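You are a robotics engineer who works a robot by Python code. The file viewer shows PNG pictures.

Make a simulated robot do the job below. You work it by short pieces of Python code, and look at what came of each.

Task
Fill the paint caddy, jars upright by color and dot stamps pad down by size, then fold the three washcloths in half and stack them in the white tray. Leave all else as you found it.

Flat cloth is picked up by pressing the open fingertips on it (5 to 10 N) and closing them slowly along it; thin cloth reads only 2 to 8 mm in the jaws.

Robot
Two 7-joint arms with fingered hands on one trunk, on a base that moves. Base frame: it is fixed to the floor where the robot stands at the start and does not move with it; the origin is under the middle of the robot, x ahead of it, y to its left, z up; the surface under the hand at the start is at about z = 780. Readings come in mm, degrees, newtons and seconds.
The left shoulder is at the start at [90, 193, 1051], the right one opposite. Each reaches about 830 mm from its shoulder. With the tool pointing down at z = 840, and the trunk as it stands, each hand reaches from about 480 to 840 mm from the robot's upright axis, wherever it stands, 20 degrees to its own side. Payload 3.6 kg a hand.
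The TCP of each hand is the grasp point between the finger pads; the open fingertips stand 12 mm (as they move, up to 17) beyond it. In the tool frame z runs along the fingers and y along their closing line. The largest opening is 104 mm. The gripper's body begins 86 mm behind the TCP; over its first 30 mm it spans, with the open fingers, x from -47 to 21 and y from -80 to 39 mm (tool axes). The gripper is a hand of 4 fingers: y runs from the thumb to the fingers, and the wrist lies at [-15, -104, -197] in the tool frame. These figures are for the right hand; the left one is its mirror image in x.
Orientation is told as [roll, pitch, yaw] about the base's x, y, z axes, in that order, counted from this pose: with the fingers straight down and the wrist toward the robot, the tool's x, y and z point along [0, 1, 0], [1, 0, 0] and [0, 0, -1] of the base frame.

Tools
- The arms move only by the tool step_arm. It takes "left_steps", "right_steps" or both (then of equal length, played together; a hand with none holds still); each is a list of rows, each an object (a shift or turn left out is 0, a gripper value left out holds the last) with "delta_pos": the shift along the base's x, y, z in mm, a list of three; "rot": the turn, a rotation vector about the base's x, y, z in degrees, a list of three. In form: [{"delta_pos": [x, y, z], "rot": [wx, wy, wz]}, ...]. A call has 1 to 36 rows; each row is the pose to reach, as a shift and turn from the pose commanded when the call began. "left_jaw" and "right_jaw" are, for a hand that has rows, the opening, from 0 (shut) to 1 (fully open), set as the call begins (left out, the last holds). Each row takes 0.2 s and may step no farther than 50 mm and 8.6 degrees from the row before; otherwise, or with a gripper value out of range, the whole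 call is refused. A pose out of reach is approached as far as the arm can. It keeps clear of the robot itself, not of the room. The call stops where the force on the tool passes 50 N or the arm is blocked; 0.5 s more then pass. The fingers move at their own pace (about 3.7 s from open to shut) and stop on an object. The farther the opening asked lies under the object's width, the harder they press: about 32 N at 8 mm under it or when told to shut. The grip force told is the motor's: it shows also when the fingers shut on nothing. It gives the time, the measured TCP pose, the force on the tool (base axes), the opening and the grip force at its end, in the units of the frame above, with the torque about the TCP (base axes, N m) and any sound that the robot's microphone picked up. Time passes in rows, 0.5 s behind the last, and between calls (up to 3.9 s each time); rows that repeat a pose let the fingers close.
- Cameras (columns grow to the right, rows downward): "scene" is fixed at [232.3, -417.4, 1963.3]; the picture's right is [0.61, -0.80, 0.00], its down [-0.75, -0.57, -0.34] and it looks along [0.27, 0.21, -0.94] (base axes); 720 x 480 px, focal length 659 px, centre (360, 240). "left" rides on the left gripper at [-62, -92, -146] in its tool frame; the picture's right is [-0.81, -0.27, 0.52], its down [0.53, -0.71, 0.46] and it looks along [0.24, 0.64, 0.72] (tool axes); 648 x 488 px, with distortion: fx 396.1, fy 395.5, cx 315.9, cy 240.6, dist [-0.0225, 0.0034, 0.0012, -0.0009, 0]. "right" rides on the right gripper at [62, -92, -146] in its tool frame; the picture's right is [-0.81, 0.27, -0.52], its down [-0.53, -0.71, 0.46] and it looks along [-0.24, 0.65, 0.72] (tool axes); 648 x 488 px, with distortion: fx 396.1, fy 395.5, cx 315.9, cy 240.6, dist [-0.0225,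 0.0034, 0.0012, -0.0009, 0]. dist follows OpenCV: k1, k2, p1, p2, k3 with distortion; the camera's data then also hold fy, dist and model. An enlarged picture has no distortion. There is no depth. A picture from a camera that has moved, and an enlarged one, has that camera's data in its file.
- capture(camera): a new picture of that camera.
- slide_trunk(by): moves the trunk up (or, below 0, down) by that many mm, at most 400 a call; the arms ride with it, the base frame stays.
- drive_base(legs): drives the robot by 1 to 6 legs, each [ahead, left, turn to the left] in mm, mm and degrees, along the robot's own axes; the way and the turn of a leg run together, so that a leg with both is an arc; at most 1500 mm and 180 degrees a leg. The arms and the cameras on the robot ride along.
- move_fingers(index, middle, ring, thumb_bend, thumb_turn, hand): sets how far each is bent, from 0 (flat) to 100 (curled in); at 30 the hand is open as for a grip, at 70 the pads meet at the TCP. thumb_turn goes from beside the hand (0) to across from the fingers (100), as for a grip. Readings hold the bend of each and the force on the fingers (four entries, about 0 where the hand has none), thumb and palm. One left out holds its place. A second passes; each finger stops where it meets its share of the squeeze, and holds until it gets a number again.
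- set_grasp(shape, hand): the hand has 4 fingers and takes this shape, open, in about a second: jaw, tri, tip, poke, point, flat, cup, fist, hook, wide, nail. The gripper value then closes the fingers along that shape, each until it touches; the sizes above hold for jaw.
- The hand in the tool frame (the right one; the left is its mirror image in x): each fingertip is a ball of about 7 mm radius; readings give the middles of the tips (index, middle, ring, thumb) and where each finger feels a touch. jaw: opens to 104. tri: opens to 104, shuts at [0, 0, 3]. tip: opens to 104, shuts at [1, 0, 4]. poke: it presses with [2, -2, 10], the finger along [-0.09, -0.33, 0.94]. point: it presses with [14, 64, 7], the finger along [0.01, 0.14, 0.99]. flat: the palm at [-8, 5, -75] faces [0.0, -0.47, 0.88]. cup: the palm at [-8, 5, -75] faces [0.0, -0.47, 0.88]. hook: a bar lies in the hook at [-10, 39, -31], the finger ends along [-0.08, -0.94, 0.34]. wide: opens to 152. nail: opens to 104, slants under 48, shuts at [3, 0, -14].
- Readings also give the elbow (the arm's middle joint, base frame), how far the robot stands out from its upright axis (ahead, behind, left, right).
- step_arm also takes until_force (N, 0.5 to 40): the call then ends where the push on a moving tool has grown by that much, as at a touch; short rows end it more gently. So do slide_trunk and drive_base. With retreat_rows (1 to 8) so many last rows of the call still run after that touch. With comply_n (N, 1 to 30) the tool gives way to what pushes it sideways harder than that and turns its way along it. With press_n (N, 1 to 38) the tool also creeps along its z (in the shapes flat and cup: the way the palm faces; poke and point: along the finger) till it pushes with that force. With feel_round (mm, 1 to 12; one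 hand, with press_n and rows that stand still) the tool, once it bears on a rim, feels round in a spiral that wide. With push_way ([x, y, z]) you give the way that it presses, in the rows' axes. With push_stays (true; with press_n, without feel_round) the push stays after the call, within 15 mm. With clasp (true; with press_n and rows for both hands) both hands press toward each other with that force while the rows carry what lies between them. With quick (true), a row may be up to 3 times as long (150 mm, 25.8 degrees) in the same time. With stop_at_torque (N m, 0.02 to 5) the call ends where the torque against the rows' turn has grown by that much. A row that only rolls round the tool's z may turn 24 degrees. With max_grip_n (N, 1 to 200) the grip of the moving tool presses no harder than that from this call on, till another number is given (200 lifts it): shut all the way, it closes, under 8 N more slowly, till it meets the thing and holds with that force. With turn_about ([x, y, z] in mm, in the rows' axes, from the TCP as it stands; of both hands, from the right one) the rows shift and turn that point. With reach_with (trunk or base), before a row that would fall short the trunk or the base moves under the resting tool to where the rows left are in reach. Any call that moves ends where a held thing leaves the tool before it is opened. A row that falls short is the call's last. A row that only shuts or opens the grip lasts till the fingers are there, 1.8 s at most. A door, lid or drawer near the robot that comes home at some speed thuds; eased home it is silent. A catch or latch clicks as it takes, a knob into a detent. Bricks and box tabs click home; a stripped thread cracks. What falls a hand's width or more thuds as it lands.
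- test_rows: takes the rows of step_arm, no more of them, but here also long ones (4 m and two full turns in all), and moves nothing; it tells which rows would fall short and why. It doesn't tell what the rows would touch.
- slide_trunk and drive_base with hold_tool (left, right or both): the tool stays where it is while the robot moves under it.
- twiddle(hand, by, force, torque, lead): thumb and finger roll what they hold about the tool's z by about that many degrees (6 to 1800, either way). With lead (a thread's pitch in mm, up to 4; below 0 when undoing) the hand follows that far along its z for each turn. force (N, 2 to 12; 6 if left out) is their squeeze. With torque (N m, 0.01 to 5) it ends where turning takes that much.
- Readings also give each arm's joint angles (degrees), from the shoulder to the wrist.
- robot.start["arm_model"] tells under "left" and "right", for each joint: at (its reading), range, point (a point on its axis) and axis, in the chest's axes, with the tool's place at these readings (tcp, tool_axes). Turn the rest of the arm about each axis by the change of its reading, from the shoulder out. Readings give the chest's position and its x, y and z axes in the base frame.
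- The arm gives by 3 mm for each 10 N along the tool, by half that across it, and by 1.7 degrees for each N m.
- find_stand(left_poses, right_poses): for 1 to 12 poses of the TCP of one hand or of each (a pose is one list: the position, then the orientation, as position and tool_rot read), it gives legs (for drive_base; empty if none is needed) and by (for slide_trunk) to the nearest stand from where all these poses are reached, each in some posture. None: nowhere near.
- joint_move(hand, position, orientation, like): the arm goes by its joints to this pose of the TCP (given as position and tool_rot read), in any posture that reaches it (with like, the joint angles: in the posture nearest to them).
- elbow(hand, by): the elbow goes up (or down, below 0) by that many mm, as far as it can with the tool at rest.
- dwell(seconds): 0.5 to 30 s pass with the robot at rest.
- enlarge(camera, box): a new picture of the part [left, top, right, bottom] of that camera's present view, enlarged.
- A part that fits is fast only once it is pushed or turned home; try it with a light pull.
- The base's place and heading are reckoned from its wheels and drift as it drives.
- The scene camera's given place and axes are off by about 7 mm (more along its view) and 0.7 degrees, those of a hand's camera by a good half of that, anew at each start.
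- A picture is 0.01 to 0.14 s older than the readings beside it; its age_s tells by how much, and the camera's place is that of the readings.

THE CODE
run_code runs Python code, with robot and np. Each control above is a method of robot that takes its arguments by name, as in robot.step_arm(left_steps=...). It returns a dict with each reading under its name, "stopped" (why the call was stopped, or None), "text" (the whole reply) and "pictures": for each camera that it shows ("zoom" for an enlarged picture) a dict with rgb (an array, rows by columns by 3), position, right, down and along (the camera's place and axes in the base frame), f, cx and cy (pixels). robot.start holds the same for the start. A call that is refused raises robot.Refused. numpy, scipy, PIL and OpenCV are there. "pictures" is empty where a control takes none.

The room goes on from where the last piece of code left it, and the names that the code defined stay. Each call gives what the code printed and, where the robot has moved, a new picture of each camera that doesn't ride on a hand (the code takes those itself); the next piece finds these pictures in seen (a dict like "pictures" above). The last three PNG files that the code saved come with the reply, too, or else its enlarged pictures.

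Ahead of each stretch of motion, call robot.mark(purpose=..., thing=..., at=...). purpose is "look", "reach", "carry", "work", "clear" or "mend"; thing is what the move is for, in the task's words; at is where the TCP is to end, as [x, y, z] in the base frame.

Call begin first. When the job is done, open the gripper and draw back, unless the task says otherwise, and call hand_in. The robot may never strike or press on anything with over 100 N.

Request:
begin()

```text
The code runs in /workdir/runs/start0.
time_s: 0.0
left_position: [486.4, 28.8, 1001.3]
left_tool_rot: [0.0, 0.1, -0.1]
left_ft_force: [0.0, 0.0, 0.0]
left_wrist_torque: [0.0, 0.0, 0.0]
left_opening: 103.6
left_grip_force: 0.1
left_shape: jaw
left_bend: [30.0, 30.0, 30.0, 30.0, 97.0]
left_finger forces: [0.0, 0.1, 0.0, 0.0, 0.0, 0.0]
left_fingertips: [[-5.6, 58.1, 3.0], [11.2, 59.3, 3.6], [28.4, 60.1, -0.6], [-0.4, -59.3, 3.1]]
left_joint angles: [143.0, 30.6, -79.9, 118.0, 75.4, -97.6, 84.9]
left_elbow: [358.0, 327.0, 1142.0]
right_position: [431.3, -313.7, 921.4]
right_tool_rot: [-0.1, 0.0, 0.1]
right_ft_force: [0.0, 0.0, 0.0]
right_wrist_torque: [0.0, 0.0, 0.0]
right_opening: 103.6
right_grip_force: 0.1
right_shape: jaw
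right_bend: [30.0, 30.0, 30.0, 30.0, 97.0]
right_finger forces: [0.0, 0.0, 0.0, 0.1, 0.0, 0.1]
right_fingertips: [[6.0, 57.8, 3.5], [-11.9, 59.4, 3.6], [-27.9, 59.4, -0.2], [0.0, -59.5, 2.3]]
right_joint angles: [52.6, 109.6, -11.7, 135.7, 79.8, -54.4, 50.4]
right_elbow: [88.0, -488.0, 1154.0]
trunk travel left (down, up): [-279.0, 257.0]
robot x, y, heading: [-0.4, -0.7, 0.1]
stands out: [560.0, 290.0, 390.0, 560.0]
chest position: [74.0, 0.0, 1062.2]
chest axes: [[0.8162, 0.0, -0.5778], [0.0, 1.0, 0.0], [0.5778, 0.0, 0.8162]]
at 0 s; pictures: scene
```

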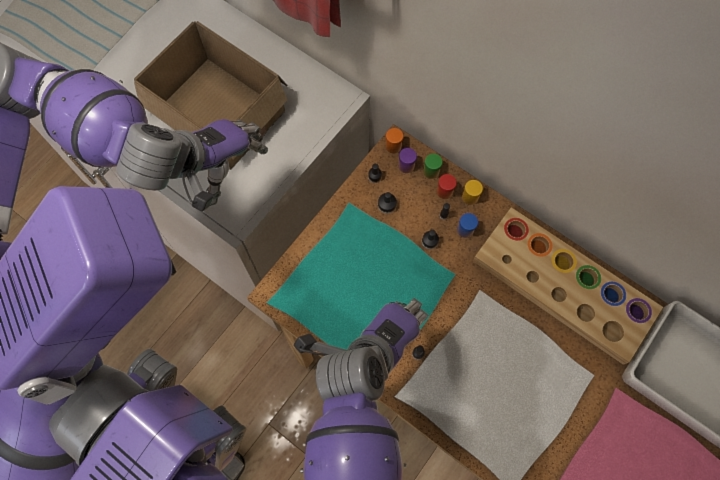

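```python
import numpy as np, cv2
from PIL import Image
print(robot.start.keys())
print(robot.start['arm_model'])
print({k:(v if k!='rgb' else v.shape) for k,v in robot.start['pictures']['scene'].items()})
def save(p,n): Image.fromarray(p['rgb']).save(n)
z1=robot.enlarge(camera='scene',box=[350,110,510,270])['pictures']['zoom']; save(z1,'z1.png')
z2=robot.enlarge(camera='scene',box=[460,190,680,380])['pictures']['zoom']; save(z2,'z2.png')
print({k:(v if k!='rgb' else v.shape) for k,v in z1.items()})
r=robot.capture(camera='right'); save(r['pictures']['right'],'r.png')
print(r['text'])
```

```text
dict_keys(['stopped', 'text', 'time_s', 'left_position', 'left_tool_rot', 'left_ft_force', 'left_wrist_torque', 'left_opening', 'left_grip_force', 'left_shape', 'left_bend', 'left_finger forces', 'left_fingertips', 'left_joint angles', 'left_elbow', 'right_position', 'right_tool_rot', 'right_ft_force', 'right_wrist_torque', 'right_opening', 'right_grip_force', 'right_shape', 'right_bend', 'right_finger forces', 'right_fingertips', 'right_joint angles', 'right_elbow', 'trunk travel left (down, up)', 'robot x, y, heading', 'stands out', 'chest position', 'chest axes', 'pictures', 'arm_model'])
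{'left': {'at': [142.99, 30.62, -79.88, 118.03, 75.41, -97.63, 84.93], 'range': [[-66.0, 170.0], [-23.0, 147.0], [-147.0, 147.0], [2.0, 144.0], [-164.0, 164.0], [-115.0, 115.0], [-172.0, 172.0]], 'point': [[20.0, 124.6, 0.0], [20.0, 192.6, 0.0], [68.5, 240.3, 64.3], [186.3, 326.8, 229.2], [192.6, 237.4, 265.2], [172.8, 44.0, 289.5], [225.2, 44.0, 272.7]], 'axis': [[0.0, -1.0, 0.0], [-0.7985, 0.0, 0.602], [-0.518, -0.5094, -0.6872], [0.84, -0.1512, -0.5211], [0.1008, 0.9872, -0.1239], [-0.3044, -0.088, -0.9485], [-0.9522, 0.0011, 0.3055]], 'slides': [False, False, False, False, False, False, False], 'tcp': [371.9, 28.8, 188.5], 'tool_axes': [[0.0012, 1.0, 0.0], [0.817, -0.001, 0.5766], [0.5766, -0.0006, -0.817]]}, 'right': {'at': [52.62, 109.62, -11.69, 135.71, 79.75, -54.39, 50.37], 'range': [[-66.0, 170.0], [-23.0, 147.0], [-147.0, 147.0], [2.0, 144.0], [-164.0, 164.0], [-115.0, 115.0], [-172.0, 172.0]], 'point': [[20.0, -124.6, 0.0], [20.0, -192.6, 0.0], [-5.0, -280.8, 19.1], [-41.5, -488.5, 82.9], [34.3, -451.3, 130.0], [173.7, -328.6, 192.0], [226.1, -328.6, 175.4]], 'axis': [[0.0, -1.0, 0.0], [-0.6071, 0.0, -0.7946], [-0.2668, -0.942, 0.2038], [-0.61, 0.3288, 0.721], [0.712, 0.6268, 0.3165], [0.2338, -0.6367, 0.7348], [0.9529, -0.0002, -0.3034]], 'slides': [False, False, False, False, False, False, False], 'tcp': [373.0, -313.7, 91.5], 'tool_axes': [[-0.0002, 1.0, -0.0014], [0.8157, 0.001, 0.5784], [0.5784, -0.001, -0.8157]]}}
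{'position': array([ 232.3, -417.4, 1963.3]), 'right': array([ 0.6052, -0.7961,  0.    ]), 'down': array([-0.7488, -0.5692, -0.3394]), 'along': array([ 0.2702,  0.2054, -0.9406]), 'f': 659.4, 'cx': 360.0, 'cy': 240.0, 'age_s': 0.052, 'rgb': (480, 720, 3)}
{'position': array([ 232.3, -417.4, 1963.3]), 'right': array([ 0.6052, -0.7961,  0.    ]), 'down': array([-0.7488, -0.5692, -0.3394]), 'along': array([ 0.2702,  0.2054, -0.9406]), 'f': 1978.2, 'cx': 150.0, 'cy': 390.0, 'age_s': 0.052, 'rgb': (480, 720, 3)}
taken
at 0 s; pictures: z1.png, z2.png, r.png
```

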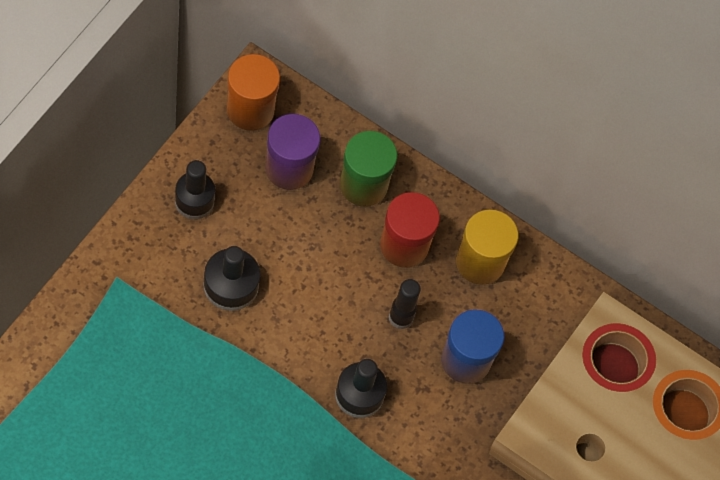

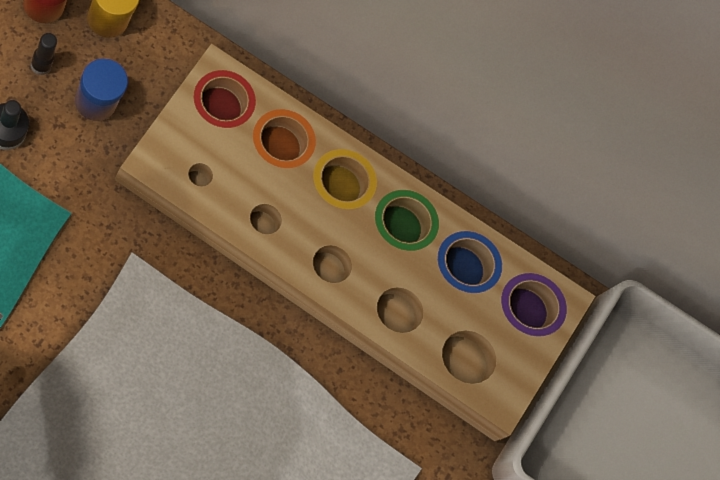

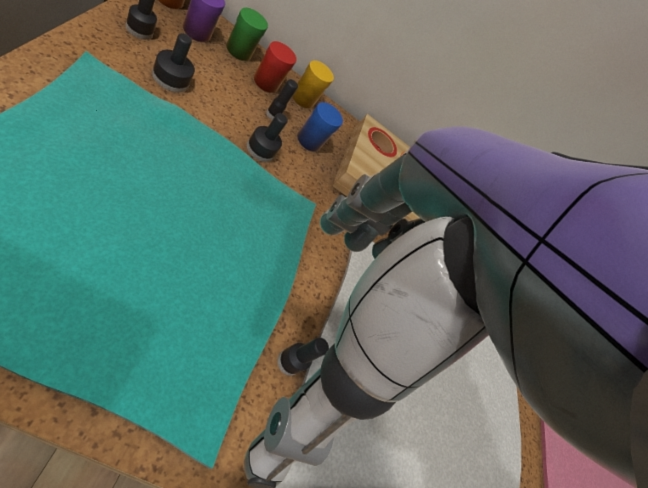

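```python
def ray(p,u,v):
    f=p['f']; fy=p.get('fy',f)
    x=(u-p['cx'])/f; y=(v-p['cy'])/fy
    if p.get('dist') is not None:
        K=np.array([[f,0,p['cx']],[0,fy,p['cy']],[0,0,1.]])
        q=cv2.undistortPoints(np.array([[[u,v]]],float),K,np.array(p['dist'],float))[0,0]; x,y=q
    d=np.array(p['along'])+x*np.array(p['right'])+y*np.array(p['down'])
    return np.array(p['position'],float), d/np.linalg.norm(d)
def onz(p,u,v,z):
    o,d=ray(p,u,v); return o+d*(z-o[2])/d[2]
def proj(p,P):
    P=np.atleast_2d(np.array(P,float))-np.array(p['position'])
    c=np.stack([P@np.array(p['right']),P@np.array(p['down']),P@np.array(p['along'])],1)
    x=c[:,0]/c[:,2]; y=c[:,1]/c[:,2]
    if p.get('dist') is not None:
        k1,k2,p1,p2,k3=p['dist']; r2=x*x+y*y; g=1+k1*r2+k2*r2**2+k3*r2**3
        x,y=x*g+2*p1*x*y+p2*(r2+2*x*x), y*g+p1*(r2+2*y*y)+2*p2*x*y
    return np.stack([p['f']*x+p['cx'],p.get('fy',p['f'])*y+p['cy']],1)
def tri(obs):
    A=np.zeros((3,3));b=np.zeros(3)
    for p,u,v in obs:
        o,d=ray(p,u,v); M=np.eye(3)-np.outer(d,d); A+=M;b+=M@o
    X=np.linalg.solve(A,b)
    return X,[np.round(proj(p,X)[0]-[u,v],1) for p,u,v in obs]
def ortho(p,x0,x1,y0,y1,z,s=1.0,grid=50,name=None):
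    # up = +x, left = +y
    H=int((x1-x0)*s);W=int((y1-y0)*s)
    xs=x1-(np.arange(H)+.5)/s; ys=y1-(np.arange(W)+.5)/s
    X,Y=np.meshgrid(xs,ys,indexing='ij')
    uv=proj(p,np.stack([X.ravel(),Y.ravel(),np.full(X.size,z)],1)).reshape(H,W,2).astype(np.float32)
    im=cv2.remap(p['rgb'],uv[...,0],uv[...,1],cv2.INTER_CUBIC)
    if grid:
        ov=im.copy()
        for x in np.arange(np.ceil(x0/grid)*grid,x1,grid):
            r=int((x1-x)*s); cv2.line(ov,(0,r),(W,r),(255,255,255),1); cv2.putText(im,str(int(x)),(2,r-2),0,.4,(255,255,0),1); cv2.putText(ov,str(int(x)),(2,r-2),0,.4,(255,255,0),1)
        for y in np.arange(np.ceil(y0/grid)*grid,y1,grid):
            c=int((y1-y)*s); cv2.line(ov,(c,0),(c,H),(255,255,255),1); cv2.putText(im,str(int(y)),(c+2,10),0,.35,(255,255,0),1); cv2.putText(ov,str(int(y)),(c+2,10),0,.35,(255,255,0),1)
        im=cv2.addWeighted(im,.75,ov,.25,0)
    if name: Image.fromarray(im).save(name)
    return im
S0=robot.capture(camera='scene')['pictures']['scene']
R0=r['pictures']['right']
print({k:(v if k!='rgb' else v.shape) for k,v in R0.items()})
L0=robot.capture(camera='left')['pictures']['left']; save(L0,'l.png')
ortho(S0,200,950,-1150,100,780,1.0,50,'o.png')
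z3=robot.enlarge(camera='scene',box=[480,280,720,480])['pictures']['zoom']; save(z3,'z3.png')
```

```text
{'position': array([ 338.5, -251.2, 1067.7]), 'right': array([ 0.2767, -0.8095,  0.518 ]), 'down': array([-0.7132, -0.5342, -0.4539]), 'along': array([ 0.6441, -0.2438, -0.7251]), 'f': 396.1, 'cx': 315.9, 'cy': 240.6, 'fy': 395.5, 'dist': array([-0.0225,  0.0034,  0.0012, -0.0009,  0.    ]), 'model': 'radial', 'age_s': 0.051, 'rgb': (488, 648, 3)}
at 0 s; pictures: l.png, o.png, z3.png
```

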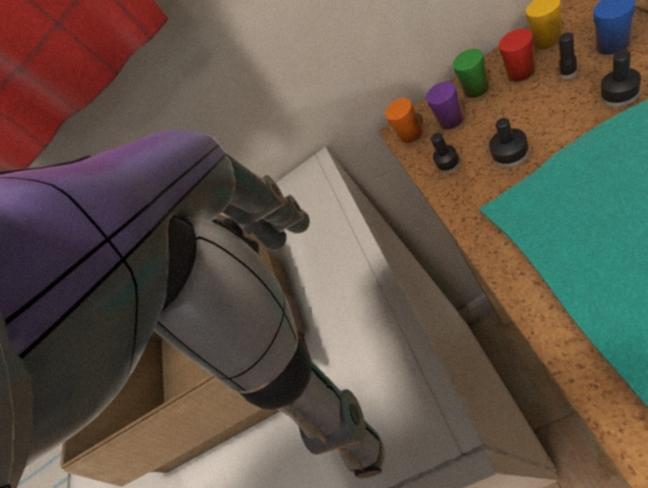

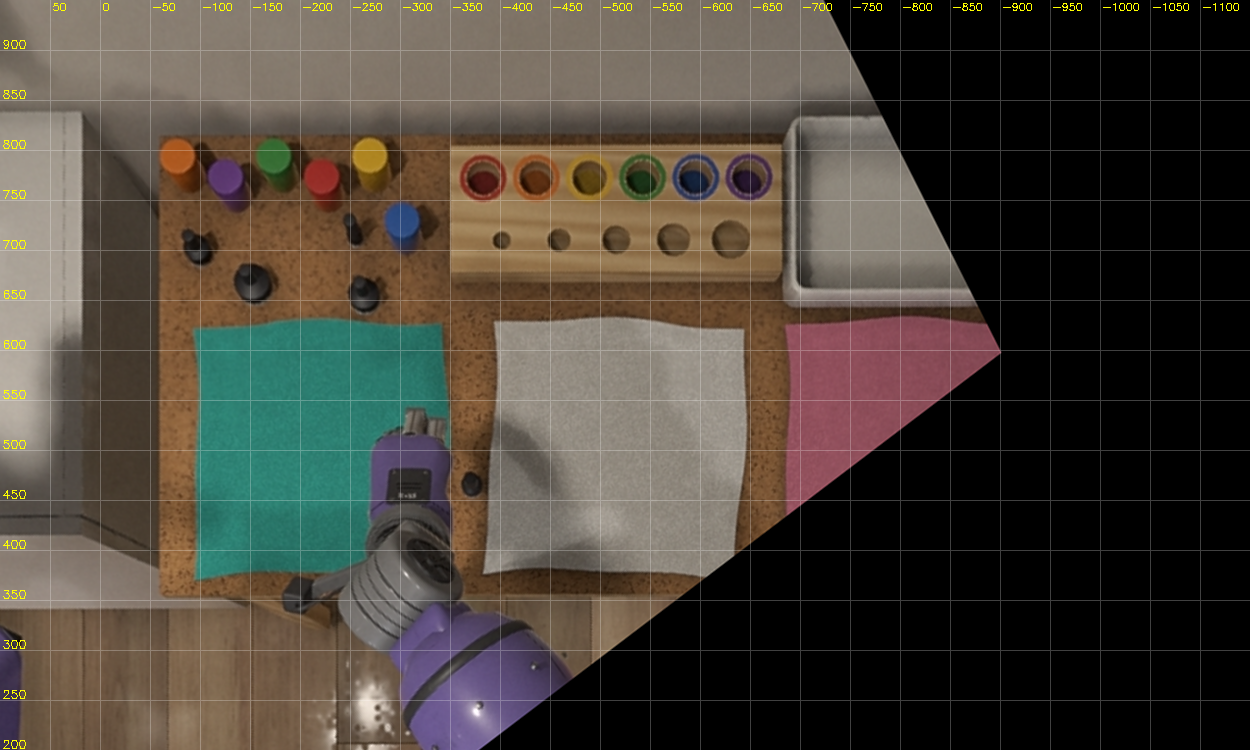

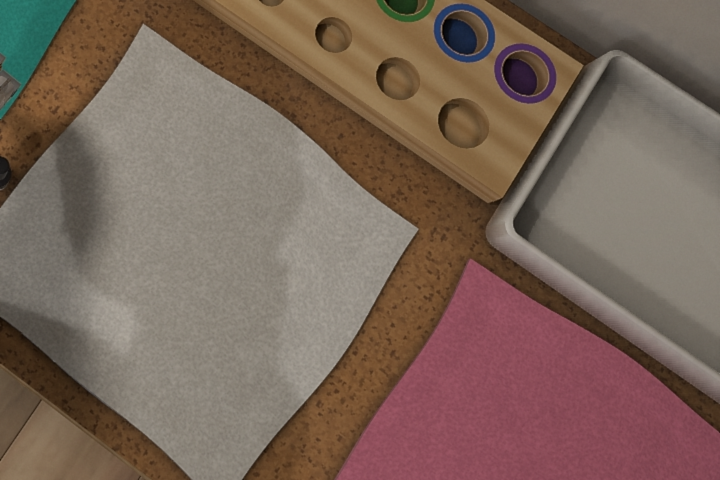

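```python
def zoom(cam,box,name=None):
    p=robot.enlarge(camera=cam,box=box)['pictures']['zoom']
    if name: save(p,name)
    return p
ZS1=zoom('scene',[355,120,475,200],'a.png')
ZR1=zoom('right',[110,0,370,180],'b.png')
ZL1=zoom('left',[370,0,648,190],'c.png')
for p in (ZS1,ZR1,ZL1): print({k:(v if k!='rgb' else v.shape) for k,v in p.items()})
```

```text
{'position': array([ 232.3, -417.4, 1963.3]), 'right': array([ 0.6052, -0.7961,  0.    ]), 'down': array([-0.7488, -0.5692, -0.3394]), 'along': array([ 0.2702,  0.2054, -0.9406]), 'f': 3956.4, 'cx': 30.0, 'cy': 720.0, 'age_s': 0.052, 'rgb': (480, 720, 3)}
{'position': array([ 338.5, -251.2, 1067.7]), 'right': array([ 0.2767, -0.8095,  0.518 ]), 'down': array([-0.7132, -0.5342, -0.4539]), 'along': array([ 0.6441, -0.2438, -0.7251]), 'f': 974.6, 'cx': 513.0, 'cy': 619.5, 'age_s': 0.051, 'rgb': (488, 648, 3)}
{'position': array([ 394.2,  -34.3, 1149.2]), 'right': array([-0.2774, -0.8105, -0.5159]), 'down': array([-0.7144,  0.5331, -0.4533]), 'along': array([ 0.6424,  0.2429, -0.7269]), 'f': 895.7, 'cx': -122.7, 'cy': 580.9, 'age_s': 0.051, 'rgb': (488, 648, 3)}
at 0 s; pictures: a.png, b.png, c.png
```

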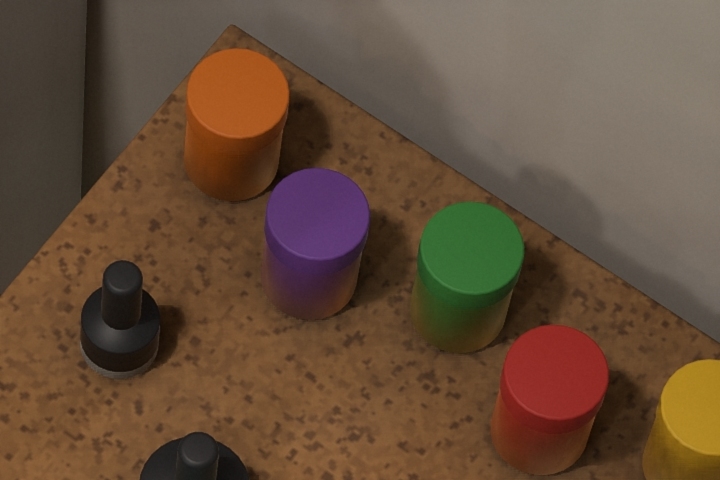

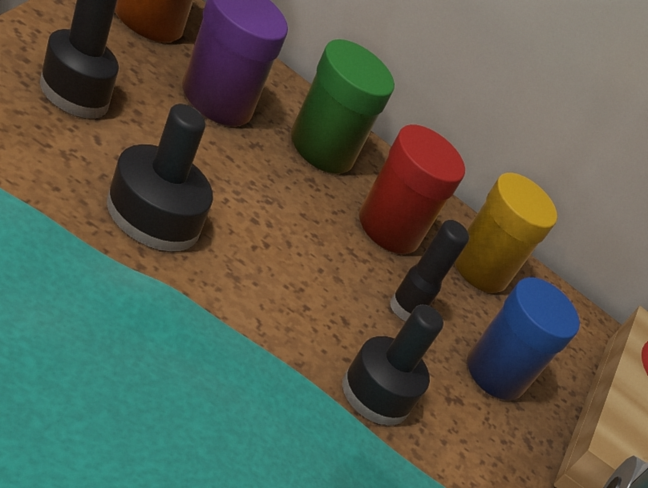

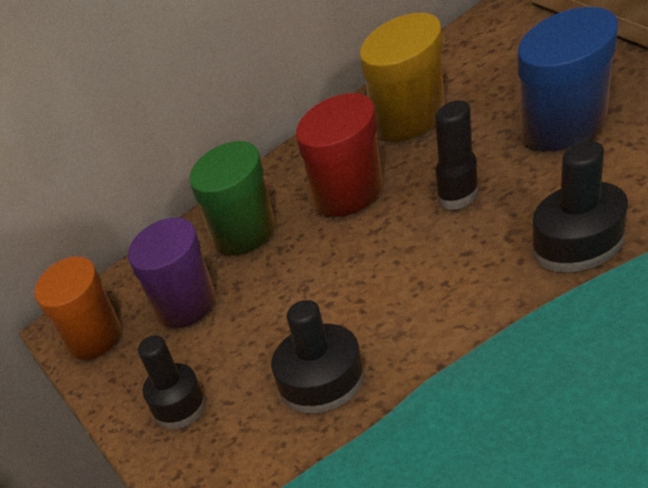

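```python
sc={'orange':(253,77),'purple':(293,137),'green':(370,154),'red':(412,216),'yellow':(490,233),'blue':(475,334),'s3':(196,168),'s5':(233,254),'s1':(410,287),'s4':(367,367)}
rr={'green':(357,68),'red':(432,154),'yellow':(526,201),'blue':(547,308),'s5':(186,116),'s1':(454,232),'s4':(427,318)}
ll={'orange':(67,281),'purple':(163,243),'green':(227,168),'red':(337,120),'yellow':(401,39),'blue':(567,37),'s3':(152,345),'s5':(304,311),'s1':(454,110),'s4':(583,151)}
np.set_printoptions(precision=1,suppress=True,linewidth=160)
for k in sc:
    o=[(z1,*sc[k]),(ZL1,*ll[k])]+([(ZR1,*rr[k])] if k in rr else [])
    print(k,*tri(o))
    if k in rr: print('   LR',*tri(o[1:]), ' SR',tri([o[0],o[2]])[0])
# cloth corners
for nm,o in {'tealFL':[(z1,117,278),(R0,87,53),(L0,481,209)],'tealFR':[(z2,71,213),(R0,315,205)],'tealNR':[(R0,213,467)]}.items():
    if len(o)>1: print(nm,*tri(o))
    print('  ',[onz(*a,780) for a in o])
ZR2=zoom('right',[240,300,380,400],'a.png')
ZS2=zoom('scene',[380,320,470,380],'b.png')
ZR3=zoom('right',[290,90,430,210],'c.png')
```

```text
orange [772.9 -88.  829.9] [array([-2.6, -7.8]), array([10.4,  0.7])]
purple [ 754.6 -133.9  828.8] [array([-1.8, -8.5]), array([11.4,  1.6])]
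green [ 771.9 -176.5  830.3] [array([-8.6, -9.7]), array([6.6, 3.6]), array([13. ,  8.6])]
   LR [ 768.1 -172.   834.5] [array([0.4, 5.9]), array([ 5.1, -3.5])]  SR [ 769.4 -177.6  830.3]
red [ 753.8 -222.9  829.9] [array([ -6.9, -10.8]), array([8. , 4.2]), array([10.9,  7.8])]
   LR [ 752.1 -218.5  833.3] [array([0.2, 6. ]), array([ 4.9, -3.3])]  SR [ 750.8 -224.   830.2]
yellow [ 774.9 -268.6  828.9] [array([ -6.2, -11.5]), array([7.8, 5.7]), array([10.7,  7. ])]
   LR [ 773.1 -263.8  832.4] [array([-0.1,  7.2]), array([ 5.5, -3.6])]  SR [ 772.6 -269.3  827.9]
blue [ 713.9 -299.8  828.4] [array([ -4.7, -12.5]), array([9.6, 6.3]), array([10. ,  7.8])]
   LR [ 713.5 -295.2  831.6] [array([-0.5,  7.3]), array([ 5.3, -3.3])]  SR [ 710.9 -300.4  828.2]
s3 [698.5 -98.3 831.1] [array([-1.7, -8.5]), array([12.1,  2.1])]
s5 [ 662.  -149.9  834.8] [array([ -7.4, -10. ]), array([10.1,  4.3]), array([14.3,  8.3])]
   LR [ 661.8 -146.   837.2] [array([0.7, 6.5]), array([ 6.2, -4. ])]  SR [ 657.3 -152.2  837.5]
s1 [ 712.9 -250.   831.6] [array([ -6.2, -11.4]), array([8.3, 6.5]), array([12.5,  7.9])]
   LR [ 711.1 -245.2  835.5] [array([0. , 7.9]), array([ 6.2, -4.1])]  SR [ 710.4 -250.6  831. ]
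s4 [ 654.2 -259.6  831.3] [array([ -5.1, -12.2]), array([10.3,  7.9]), array([12.9,  8.3])]
   LR [ 653.7 -255.1  834.8] [array([-0. ,  8.8]), array([ 6.9, -4.5])]  SR [ 651.  -260.2  831.4]
tealFL [618.5 -91.5 794.1] [array([-7.1, -9.1]), array([5.7, 2.8]), array([4.7, 1.6])]
   [array([620.8, -95.2, 780. ]), array([631.8, -78.5, 780. ]), array([631.9, -91.2, 780. ])]
tealFR [ 628.5 -337.2  782.7] [array([-4., -8.]), array([3. , 5.5])]
   [array([ 626.2, -342.9,  780. ]), array([ 635.6, -332.6,  780. ])]
   [array([ 379.8, -338.4,  780. ])]
at 0 s; pictures: a.png, b.png, c.png
```

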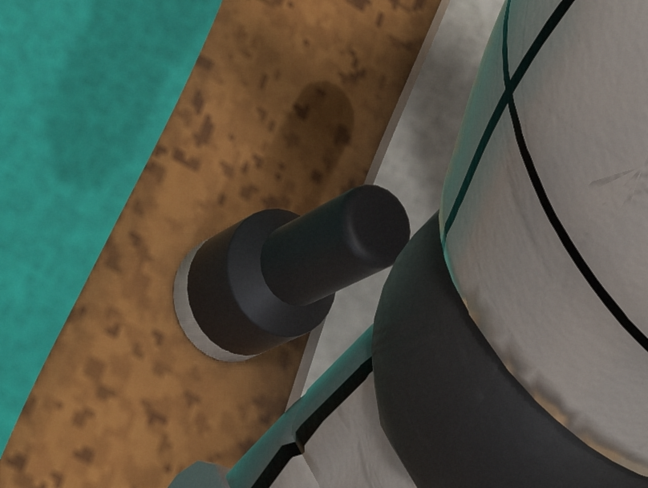

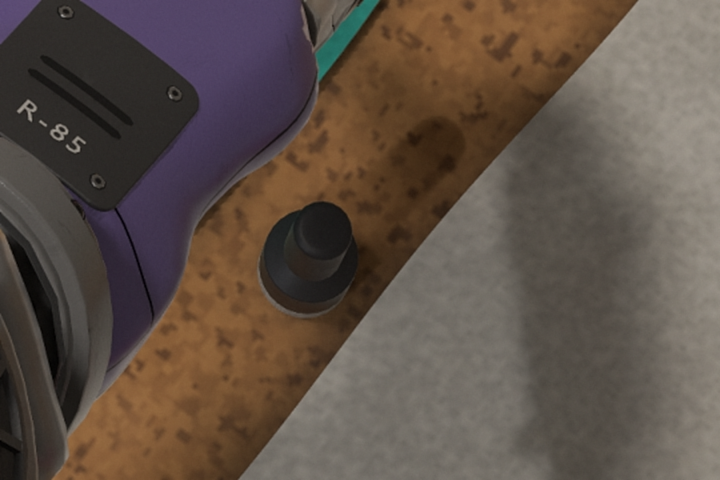

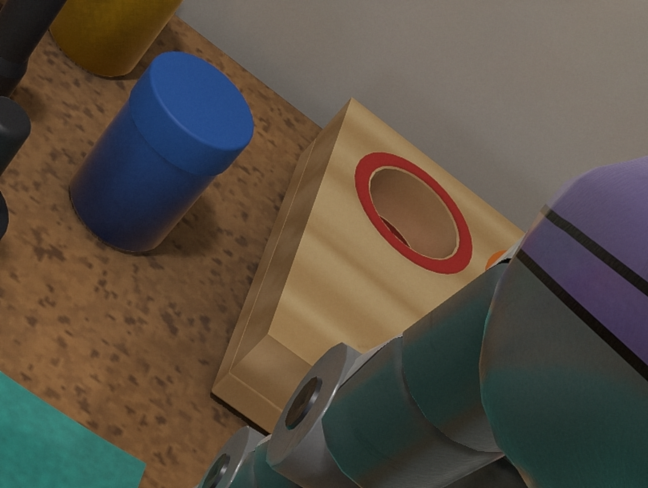

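```python
print(tri([(ZR2,376,222),(ZS2,323,228)]))
print('red hole',tri([(ZR3,414,213),(z2,224,98)]))
print('caddy corner',tri([(ZR3,352,97),(z2,212,44)]))
for z in (0,100,200): print(z,onz(S0,175,375,z),onz(S0,243,430,z),onz(S0,243,465,z))
print('cab',tri([(S0,370,96),(L0,326,147)]), tri([(S0,244,240),(L0,490,446)]))
print('table corner',tri([(ZS1,233,25),(ZL1,21,331)]))
P=[[772,-88,825,0,0,25],[772,-268,825,0,0,25],[755,-383,835,0,0,0],[755,-640,835,0,0,-20],[700,-620,835,0,0,0],[460,-370,822,0,0,0],[700,-98,822,0,0,25]]
print(robot.find_stand(right_poses=P)['text'])
P2=[[772,-88,825,0,0,0],[772,-268,825,0,0,0],[755,-383,835,0,0,0],[755,-640,835,0,0,0],[700,-620,835,0,0,0],[700,-98,822,0,0,0]]
print(robot.find_stand(right_poses=P2)['text'])
print(robot.find_stand(left_poses=P2)['text'])
za=zoom('scene',[90,250,390,450],'a.png')
```

```text
(array([ 468.6, -370.1,  821.4]), [array([ 3.9, 32.7]), array([  1.1, -23.6])])
red hole (array([ 761.5, -378.4,  809.6]), [array([11.2, 19.3]), array([-4.7, -8. ])])
caddy corner (array([ 792.1, -346.9,  810.1]), [array([13.5, 20.6]), array([-6. , -8.2])])
0 [129.5 189.5   0. ] [132.2 -72.1   0. ] [  60.  -134.1    0. ]
100 [134.7 158.5 100. ] [137.3 -89.7 100. ] [  68.8 -148.5  100. ]
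200 [140.  127.6 200. ] [ 142.4 -107.2  200. ] [  77.6 -163.   200. ]
cab (array([826.5,  12.5, 805.9]), [array([-1.4, -2.3]), array([ 4. , -0.4])]) (array([438. ,  15.3, 784.8]), [array([ 0.2, -0.2]), array([0.2, 0.8])])
table corner (array([815.4, -57.9, 783.7]), [array([ -6.2, -15.8]), array([9.7, 0.4])])
legs: [[150.0, -300.0, 0.0], [0.0, 0.0, 30.0]]
by: 200.0
legs: [[150.0, -300.0, 0.0], [0.0, 0.0, 30.0]]
by: 0.0
legs: [[300.0, -450.0, 0.0]]
by: 0.0
at 0 s; pictures: scene, a.png
```

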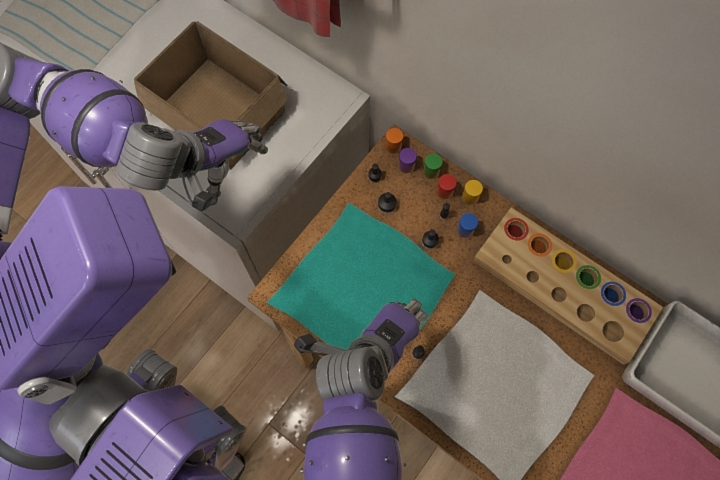

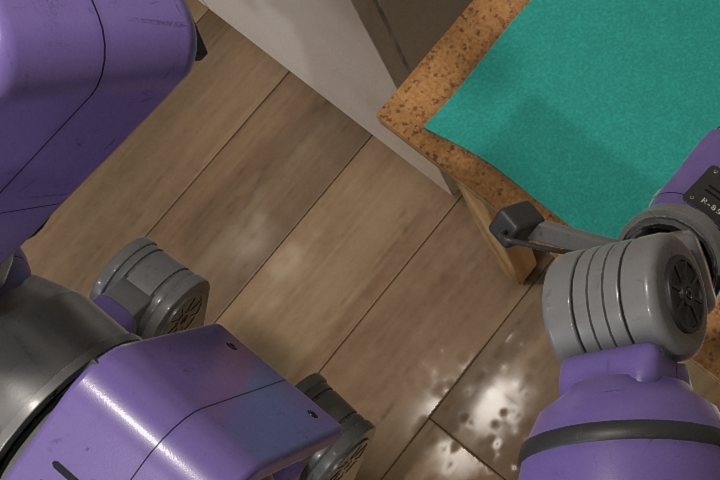

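```python
zb=zoom('left',[430,260,550,350],'a.png')
from scipy.spatial.transform import Rotation as Rot
from scipy.optimize import least_squares
AM=robot.start['arm_model']
R_down=np.array([[0,1,0],[1,0,0],[0,0,-1.]]).T
def Rtool(rpy): return Rot.from_euler('xyz',rpy,degrees=True).as_matrix()@R_down
def fk(hand,q):
    m=AM[hand]; R=np.eye(3); t=np.zeros(3); pts=[]
    for a0,qi,p,ax in zip(m['at'],q,m['point'],m['axis']):
        p=np.array(p); pts.append(R@p+t)
        Ri=Rot.from_rotvec(np.array(ax)/np.linalg.norm(ax)*np.radians(qi-a0)).as_matrix()
        t=t+R@(p-Ri@p); R=R@Ri
    return R@np.array(m['tcp'])+t, R@np.array(m['tool_axes']).T, pts
CH_P=np.array([74.,0,1062.2]); CH_R=np.array(robot.start['chest axes']).T
def ik(hand,pos,rpy,base=(0,0,0),q0=None,chp=None,chr_=None):
    chp=CH_P if chp is None else chp; chr_=CH_R if chr_ is None else chr_
    Rb=Rot.from_euler('z',base[2],degrees=True).as_matrix(); tb=np.array([base[0],base[1],0])
    p=chr_.T@(Rb.T@(np.array(pos)-tb)-chp); Rt=chr_.T@Rb.T@Rtool(rpy)
    m=AM[hand]; lo,hi=np.array(m['range']).T; q0=np.array(m['at'] if q0 is None else q0,float)
    def f(q):
        a,R,_=fk(hand,q); return np.r_[a-p,Rot.from_matrix(R@Rt.T).as_rotvec()*300,(q-q0)*.003]
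    s=least_squares(f,np.clip(q0,lo+4,hi-4),bounds=(lo+3,hi-3))
    el=Rb@(chr_@fk(hand,s.x)[2][3]+chp)+tb
    return s.x,np.linalg.norm(s.fun[:6]),el
for base in [(60,-200,0),(100,-200,0),(130,-200,0)]:
    print(base)
    for p in [[772,-88,825,0,0,25],[772,-88,825,0,0,0],[772,-268,825,0,0,20],[755,-383,835,0,0,0],[755,-383,900,0,0,20],[755,-640,835,0,0,0],[755,-640,900,0,0,20],[654,-258,822,0,0,0]]:
        print(p,*ik('right',p[:3],p[3:],base))
```

```text
(60, -200, 0)
[772, -88, 825, 0, 0, 25] [-61.4 144.   90.   97.6  54.4 -43.9  49.7] 167.8319280432058 [ 418.1 -552.4 1019.4]
[772, -88, 825, 0, 0, 0] [-61.2 144.   90.  101.1  45.6 -55.6  76.1] 187.64216195683883 [ 418.2 -552.4 1020.2]
[772, -268, 825, 0, 0, 20] [-58.9 144.   90.   83.6  65.6 -50.2  35.9] 51.33979643880142 [ 419.2 -552.4 1030.8]
[755, -383, 835, 0, 0, 0] [-42.8 144.   66.7  78.9  73.  -50.   53.5] 0.0015896426475753569 [ 415.1 -554.4 1094.7]
[755, -383, 900, 0, 0, 20] [-32.4 144.   59.5  73.7 102.8 -43.5  15.5] 0.0011920764463351594 [ 403.2 -555.7 1138.3]
[755, -640, 835, 0, 0, 0] [-36.3 133.4  42.3  51.9 127.3 -36.   -8.2] 0.0013902500138013964 [ 374.1 -605.7 1102.6]
[755, -640, 900, 0, 0, 20] [116.7  40.  -37.4  31.3  67.5 -76.9 -38.1] 0.0024844555550155192 [ 401.3 -579.7 1036.3]
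[654, -258, 822, 0, 0, 0] [-59.5 144.   90.  106.5  49.7 -75.5  75.5] 15.55412934498324 [ 419.  -552.4 1028.3]
(100, -200, 0)
[772, -88, 825, 0, 0, 25] [-61.4 144.   90.  101.7  53.1 -47.2  53.1] 149.23617115117355 [ 458.1 -552.4 1019.3]
[772, -88, 825, 0, 0, 0] [-61.2 144.   90.  105.2  45.3 -59.4  78.8] 171.2877235990121 [ 458.2 -552.4 1020.2]
[772, -268, 825, 0, 0, 20] [-58.7 144.   90.   88.4  63.6 -54.6  40.4] 27.003777065008165 [ 459.3 -552.4 1032.1]
[755, -383, 835, 0, 0, 0] [-29.4 144.   47.8  91.5  74.1 -42.2  66.4] 0.0005930556899597176 [ 438.4 -558.5 1146.3]
[755, -383, 900, 0, 0, 20] [-19.2 144.   41.6  87.  107.6 -33.5  21.9] 0.000627722482878905 [ 417.8 -560.4 1186. ]
[755, -640, 835, 0, 0, 0] [-26.  126.8  33.8  68.1 118.9 -31.3   1.1] 0.00104352867780181 [ 377.4 -632.6 1125.4]
[755, -640, 900, 0, 0, 20] [105.7  50.7 -35.5  54.9  72.4 -79.6 -27.1] 0.001037657285036941 [ 396.7 -623.5 1002.4]
[654, -258, 822, 0, 0, 0] [-59.7 144.   90.  113.7  48.6 -81.4  80.9] 3.554036526756882 [ 458.9 -552.4 1027. ]
(130, -200, 0)
[772, -88, 825, 0, 0, 25] [-61.4 144.   90.  105.   52.  -49.8  55.7] 136.86046552823552 [ 488.1 -552.4 1019.1]
[772, -88, 825, 0, 0, 0] [-61.2 144.   90.  108.6  45.1 -62.2  80.9] 160.61606446328952 [ 488.2 -552.4 1020. ]
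[772, -268, 825, 0, 0, 20] [-58.5 144.   90.   92.7  61.8 -58.2  44.3] 10.38684434157654 [ 489.3 -552.4 1032.8]
[755, -383, 835, 0, 0, 0] [-22.7 144.   40.  100.   70.9 -39.5  75. ] 0.00040326591648919994 [ 455.7 -560.8 1171.1]
[755, -383, 900, 0, 0, 20] [-12.1 144.   33.8  95.8 106.2 -28.8  27.6] 0.0005148948976496563 [ 429.4 -562.9 1210.2]
[755, -640, 835, 0, 0, 0] [-18.2 122.9  27.2  77.6 112.5 -29.2   7.4] 0.0008940013876527165 [ 380.9 -647.5 1137.1]
[755, -640, 900, 0, 0, 20] [-19.  121.3  38.6  66.3 133.1 -46.7 -31.5] 0.001087515890198991 [ 377.9 -649.7 1135.8]
[654, -258, 822, 0, 0, 0] [-51.  144.   79.7 119.9  51.1 -79.4  90.2] 0.003181361954835598 [ 489.4 -552.8 1062.8]
at 0 s; pictures: a.png
```

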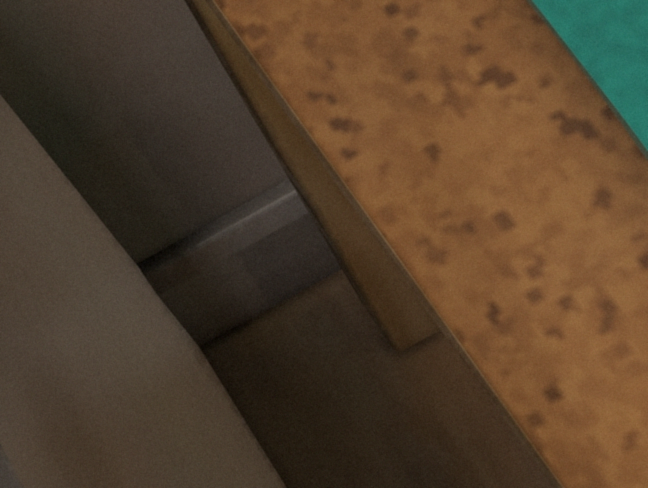

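```python
print(onz(zb,210,346,0),onz(zb,340,268,0),'leg',onz(zb,400,350,0))
for base in [(100,-200,0),(100,-250,0)]:
    print(base)
    for p in [[772,-88,825,0,0,25],[772,-88,825,0,0,0],[772,-268,825,0,0,20],[755,-383,835,0,0,0],[755,-383,900,0,0,20],[755,-640,835,0,0,0],[755,-640,900,0,0,20],[654,-258,822,0,0,0]]:
        print(p,*ik('right',p[:3],p[3:],base,q0=[110,55,-50,90,75,-70,20]))
ST=dict(robot.start)
def rows_to(hand,poses,st=None):
    st=st or ST
    p0=np.array(st[hand+'_position']); R0_=Rtool(st[hand+'_tool_rot'])
    return [dict(delta_pos=list(map(float,np.array(p[:3])-p0)),rot=list(map(float,Rot.from_matrix(Rtool(p[3:])@R0_.T).as_rotvec(degrees=True)))) for p in poses]
for base in [(100,-220)]:
  for yaw in (0,20):
    PP=[[466,-368,822,0,0,0],[466,-368,900,0,0,0]]+[[p[0]-base[0],p[1]-base[1],p[2],0,0,yaw] for p in [[697,-455,880],[697,-455,830],[697,-455,880],[713,-298,880],[713,-298,825],[713,-298,900],[755,-590,900],[755,-590,835],[755,-590,880],[654,-258,880],[654,-258,822],[662,-150,880],[662,-150,822],[697,-620,890],[772,-88,880],[772,-88,825],[755,-640,900],[755,-640,835]]]
    print(robot.test_rows(right_steps=rows_to('right',PP))['text'])
```

```text
[823.8  11.8   0. ] [827.9 -66.1   0. ] leg [776.4 -67.7   0. ]
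(100, -200, 0)
[772, -88, 825, 0, 0, 25] [112.5  -0.1 -71.6  58.4  50.2 -66.4  32.5] 0.00025792551027704175 [ 496.6 -364.3  990.5]
[772, -88, 825, 0, 0, 0] [113.9  -5.9 -74.5  55.1  39.4 -77.3  60. ] 0.0002978864330236868 [ 493.3 -332.8  997.5]
[772, -268, 825, 0, 0, 20] [107.1  27.1 -66.   80.7  53.5 -69.4  29.6] 0.0001024235084323231 [ 469.5 -511.   971.5]
[755, -383, 835, 0, 0, 0] [104.2  40.8 -62.2  91.5  48.3 -76.9  44.8] 0.00013687440808996914 [ 431.2 -577.2  972.5]
[755, -383, 900, 0, 0, 20] [111.3  42.5 -59.6  87.   65.9 -74.8  19.1] 4.832502699903103e-05 [ 433.6 -584.9 1005.2]
[755, -640, 835, 0, 0, 0] [102.2  59.  -54.9  68.   70.6 -62.2   4.6] 0.00012200824597642625 [ 363.6 -647.6  994.8]
[755, -640, 900, 0, 0, 20] [111.1  54.3 -49.5  54.9  81.7 -74.5 -25.9] 0.0003731999030641556 [ 388.9 -633.1 1019.8]
[654, -258, 822, 0, 0, 0] [100.4  31.7 -66.3 113.1  38.3 -94.5  67.8] 0.00024732806918523567 [ 448.9 -533.6  943.5]
(100, -250, 0)
[772, -88, 825, 0, 0, 25] [114.6 -10.4 -72.7  45.1  50.6 -63.4  31.4] 0.000462850083502838 [ 488.5 -358.7 1003.3]
[772, -88, 825, 0, 0, 0] [116.7 -17.8 -76.4  37.9  41.3 -72.3  58.2] 0.000612531383183417 [ 476.6 -320.4 1014.4]
[772, -268, 825, 0, 0, 20] [108.4  20.2 -67.9  77.3  50.8 -70.2  33.5] 0.00012658015060749446 [ 482.7 -524.9  973.5]
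[755, -383, 835, 0, 0, 0] [105.5  34.5 -64.1  90.9  45.3 -79.8  49.6] 0.00015453815339690083 [ 450.5 -597.9  970.5]
[755, -383, 900, 0, 0, 20] [112.5  36.9 -61.6  87.5  62.5 -76.2  25.1] 6.699896621861106e-05 [ 451.8 -609.4 1005.5]
[755, -640, 835, 0, 0, 0] [101.8  58.1 -56.5  76.6  65.8 -63.8  15. ] 4.533022150604257e-05 [ 366.8 -694.7  991.3]
[755, -640, 900, 0, 0, 20] [109.2  55.1 -51.3  66.2  80.  -73.1 -15.1] 0.00022462610335439252 [ 385.  -685.4 1013.4]
[654, -258, 822, 0, 0, 0] [102.3  23.2 -69.  108.5  36.4 -96.9  71. ] 0.00025077755236197787 [ 468.3 -540.5  944. ]
right hand would fall short: row 14, 15, 16, 17, 18, 19 (row 14: the arm would meet the other arm; short by 88.0 mm and 0.0 degrees; another posture of the arm reaches the last pose; with reach_with the robot looks for a place from which the rows are in reach)
right fingertips at the last pose, as now bent (base frame): [[713.0, -414.0, 832.0], [714.0, -431.0, 831.0], [714.0, -448.0, 835.0], [596.0, -420.0, 833.0]]
right hand would fall short: row 14, 15, 17, 18, 19 (row 14: the arm would meet the other arm; short by 54.0 mm and 0.0 degrees; another posture of the arm reaches the last pose; with reach_with the robot looks for a place from which the rows are in reach)
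right fingertips at the last pose, as now bent (base frame): [[707.0, -395.0, 832.0], [714.0, -410.0, 831.0], [720.0, -426.0, 835.0], [600.0, -440.0, 833.0]]
at 0 s; pictures: scene
```

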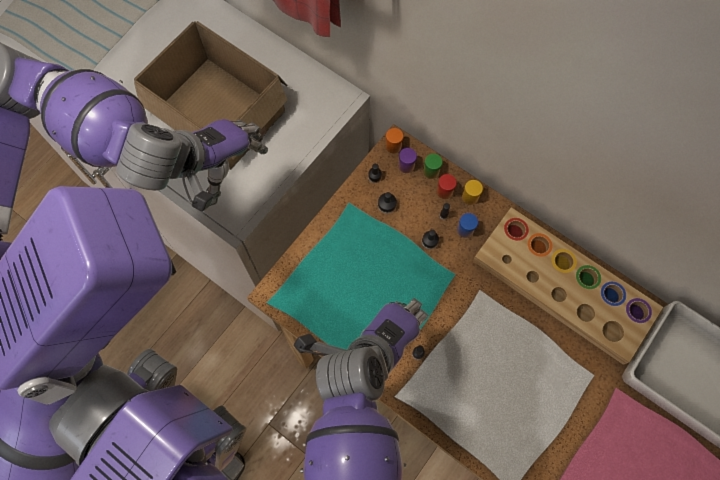

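```python
print('box',tri([(S0,135,79),(L0,62,461)]))
from scipy.spatial.transform import Slerp
def upd(res):
    global ST
    for k,v in res.items():
        if k not in('pictures',): ST[k]=v
    return res
def pose(hand): return np.r_[ST[hand+'_position'],ST[hand+'_tool_rot']].astype(float)
def dense(hand,wps,rad=30,start=None):
    P=[pose(hand) if start is None else np.array(start,float)]
    for w in wps:
        w=np.array(w,float)
        P.append(np.r_[w,P[-1][3:]] if len(w)==3 else w)
    W=np.array([1,1,1,5,5,5.])
    out=[P[0]]
    for i in range(1,len(P)-1):
        a,b,c=P[i-1],P[i],P[i+1]
        la=np.linalg.norm((b-a)[:3])+1e-6; lc=np.linalg.norm((c-b)[:3])+1e-6
        r_=rad[i-1] if hasattr(rad,'__len__') else rad
        ra=min(r_,la*(.5 if i>1 else .9)); rc=min(r_,lc*(.5 if i<len(P)-2 else .9))
        s=b+(a-b)*ra/la; e=b+(c-b)*rc/lc
        for t in np.linspace(0,1,12): out.append((1-t)**2*s+2*t*(1-t)*b+t*t*e)
    out.append(P[-1]); out=np.array(out)
    d=np.diff(out,axis=0); seg=np.maximum(np.linalg.norm(d[:,:3],axis=1),5.5*np.linalg.norm(d[:,3:],axis=1))+1e-9
    return out,np.r_[0,np.cumsum(seg)]
def prof(n,ra=2.5,rd=3.):
    t=np.arange(n)+.5; v=np.minimum(1,np.minimum(t/ra+.08,(n-t)/rd+.05)); return np.cumsum(v)/v.sum()
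def nrows(L,vmax):
    for n in range(1,200):
        if np.max(np.diff(np.r_[0,prof(n)]))*L<=vmax and (n>=3 or L<6*n): return n
def sample(out,s,n):
    u=prof(n)*s[-1]; return np.stack([np.interp(u,s,out[:,j]) for j in range(6)],1)
def plan(paths,vmax=40,rad=30,hold=0):
    D={h:dense(h,w,rad) for h,w in paths.items()}
    n=max(nrows(s[-1],vmax) for _,s in D.values())
    kw={}
    for h,(o,s) in D.items():
        pp=list(sample(o,s,n)); pp+= [pp[-1]]*hold
        kw[h+'_steps']=rows_to(h,pp)
    return kw
def brief(res,hands=('right',)):
    for h in hands:
        print(f"t={res['time_s']} {h}",res[h+'_position'],res[h+'_tool_rot'],'F',res[h+'_ft_force'],'open',res[h+'_opening'],'grip',res[h+'_grip_force'],'ff',res[h+'_finger forces'],'stopped',res['stopped'])
    for l in res['text'].split('\n'):
        if any(w in l.lower() for w in('sound','heard','short','thud','click','touch')): print('  >',l)
def go(paths,vmax=40,rad=30,hold=0,test=False,**kw):
    k=plan(paths,vmax,rad,hold)
    if test:
        t=robot.test_rows(**k)['text']; print(len(list(k.values())[0]),'rows;',t); return
    res=upd(robot.step_arm(**k,**kw)); brief(res,list(paths)); return res
go({'left':[[440,330,1001,0,0,-30]],'right':[[466,-366,868,0,0,0]]},test=True)
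```

```text
box (array([530.5, 320.2, 934.9]), [array([ 1.4, -0.7]), array([-1.1,  3.8])])
11 rows; every row is in reach
left fingertips at the last pose, as now bent (base frame): [[487.0, 296.0, 998.0], [497.0, 310.0, 997.0], [506.0, 324.0, 1001.0], [389.0, 359.0, 999.0]]
right fingertips at the last pose, as now bent (base frame): [[524.0, -360.0, 865.0], [525.0, -377.0, 864.0], [525.0, -394.0, 868.0], [407.0, -366.0, 866.0]]
at 0 s; pictures: scene
```

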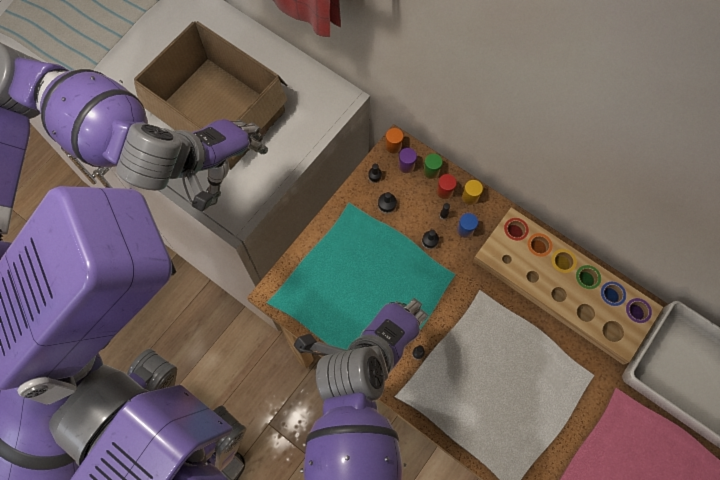

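```python
VIEWS=[]
def view(cam,tag,n=2):
    full=robot.capture(camera=cam)['pictures'][cam]
    H,W=full['rgb'].shape[:2]
    tiles=[robot.enlarge(camera=cam,box=[int(i*W/n),int(j*H/n),int((i+1)*W/n),int((j+1)*H/n)])['pictures']['zoom'] for j in range(n) for i in range(n)]
    v=dict(cam=cam,tag=tag,full=full,tiles=tiles,stand=STAND,st=dict(ST)); VIEWS.append(v); return v
STAND=0
vl0=view('left','l0',3); vr0=view('right','r0',3); vs0=view('scene','s0',4)
robot.mark(purpose='reach',thing='dot stamp (second smallest)',at=[466,-366,822])
res=upd(robot.set_grasp(shape='tri',hand='right')); print(res['right_fingertips'],res['right_opening'])
res=go({'left':[[440,330,1020,0,0,-30]],'right':[[466,-366,868,0,0,0]]},right_jaw=0.42)
print(res['text'])
vr1=view('right','r1',3); save(vr1['full'],'a.png')
vl1=view('left','l1',3); save(vl1['full'],'b.png')
```

```text
[[8.8, 58.3, 3.0], [-8.5, 58.6, 4.7], [-24.7, -6.9, -50.1], [0.0, -59.5, 2.3]] 102.2
t=3.6 left [440.1, 330.2, 1019.6] [0.0, 0.0, -30.0] F [-0.1, -0.2, 0.3] open 103.6 grip 0.1 ff [0.1, 0.0, 0.0, 0.1, 0.0, 0.0] stopped None
t=3.6 right [465.9, -366.3, 868.2] [0.0, 0.0, 0.0] F [-0.3, 0.0, 0.2] open 43.0 grip 0.1 ff [0.0, 0.0, 0.0, 0.0, 0.0, 0.0] stopped None
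time_s: 3.6
left_position: [440.1, 330.2, 1019.6]
left_tool_rot: [0.0, 0.0, -30.0]
left_ft_force: [-0.1, -0.2, 0.3]
left_wrist_torque: [0.04, 0.01, 0.0]
left_opening: 103.6
left_grip_force: 0.1
left_shape: jaw
left_bend: [30.0, 30.0, 30.0, 30.0, 97.0]
left_finger forces: [0.1, 0.0, 0.0, 0.1, 0.0, 0.0]
left_fingertips: [[-5.6, 58.1, 3.0], [11.2, 59.3, 3.6], [28.4, 60.1, -0.6], [-0.4, -59.3, 3.1]]
left_joint angles: [132.8, 86.7, -64.7, 114.5, 104.2, -82.3, 1.7]
left_elbow: [132.0, 503.0, 1069.0]
right_position: [465.9, -366.3, 868.2]
right_tool_rot: [0.0, 0.0, 0.0]
right_ft_force: [-0.3, 0.0, 0.2]
right_wrist_torque: [0.0, -0.02, 0.01]
right_opening: 43.0
right_grip_force: 0.1
right_shape: tri
right_bend: [53.0, 53.0, 95.0, 54.0, 100.0]
right_finger forces: [0.0, 0.0, 0.0, 0.0, 0.0, 0.0]
right_fingertips: [[8.1, 28.3, 4.0], [-8.2, 27.8, 4.2], [-24.7, -7.1, -55.5], [-0.8, -28.7, 3.3]]
right_joint angles: [48.4, 103.8, -18.8, 124.7, 74.0, -47.6, 41.6]
right_elbow: [102.0, -498.0, 1121.0]
left joints allow a turn about the tool's z of: [110.0, -90.0]
right joints allow a turn about the tool's z of: [150.0, -200.0]
trunk travel left (down, up): [-279.0, 257.0]
robot x, y, heading: [-0.4, -0.7, 0.1]
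stands out: [530.0, 290.0, 570.0, 570.0]
chest position: [73.8, 0.0, 1062.6]
chest axes: [[0.8164, 0.0, -0.5775], [0.0, 1.0, 0.0], [0.5775, 0.0, 0.8164]]
at 4 s; pictures: scene, a.png, b.png
```

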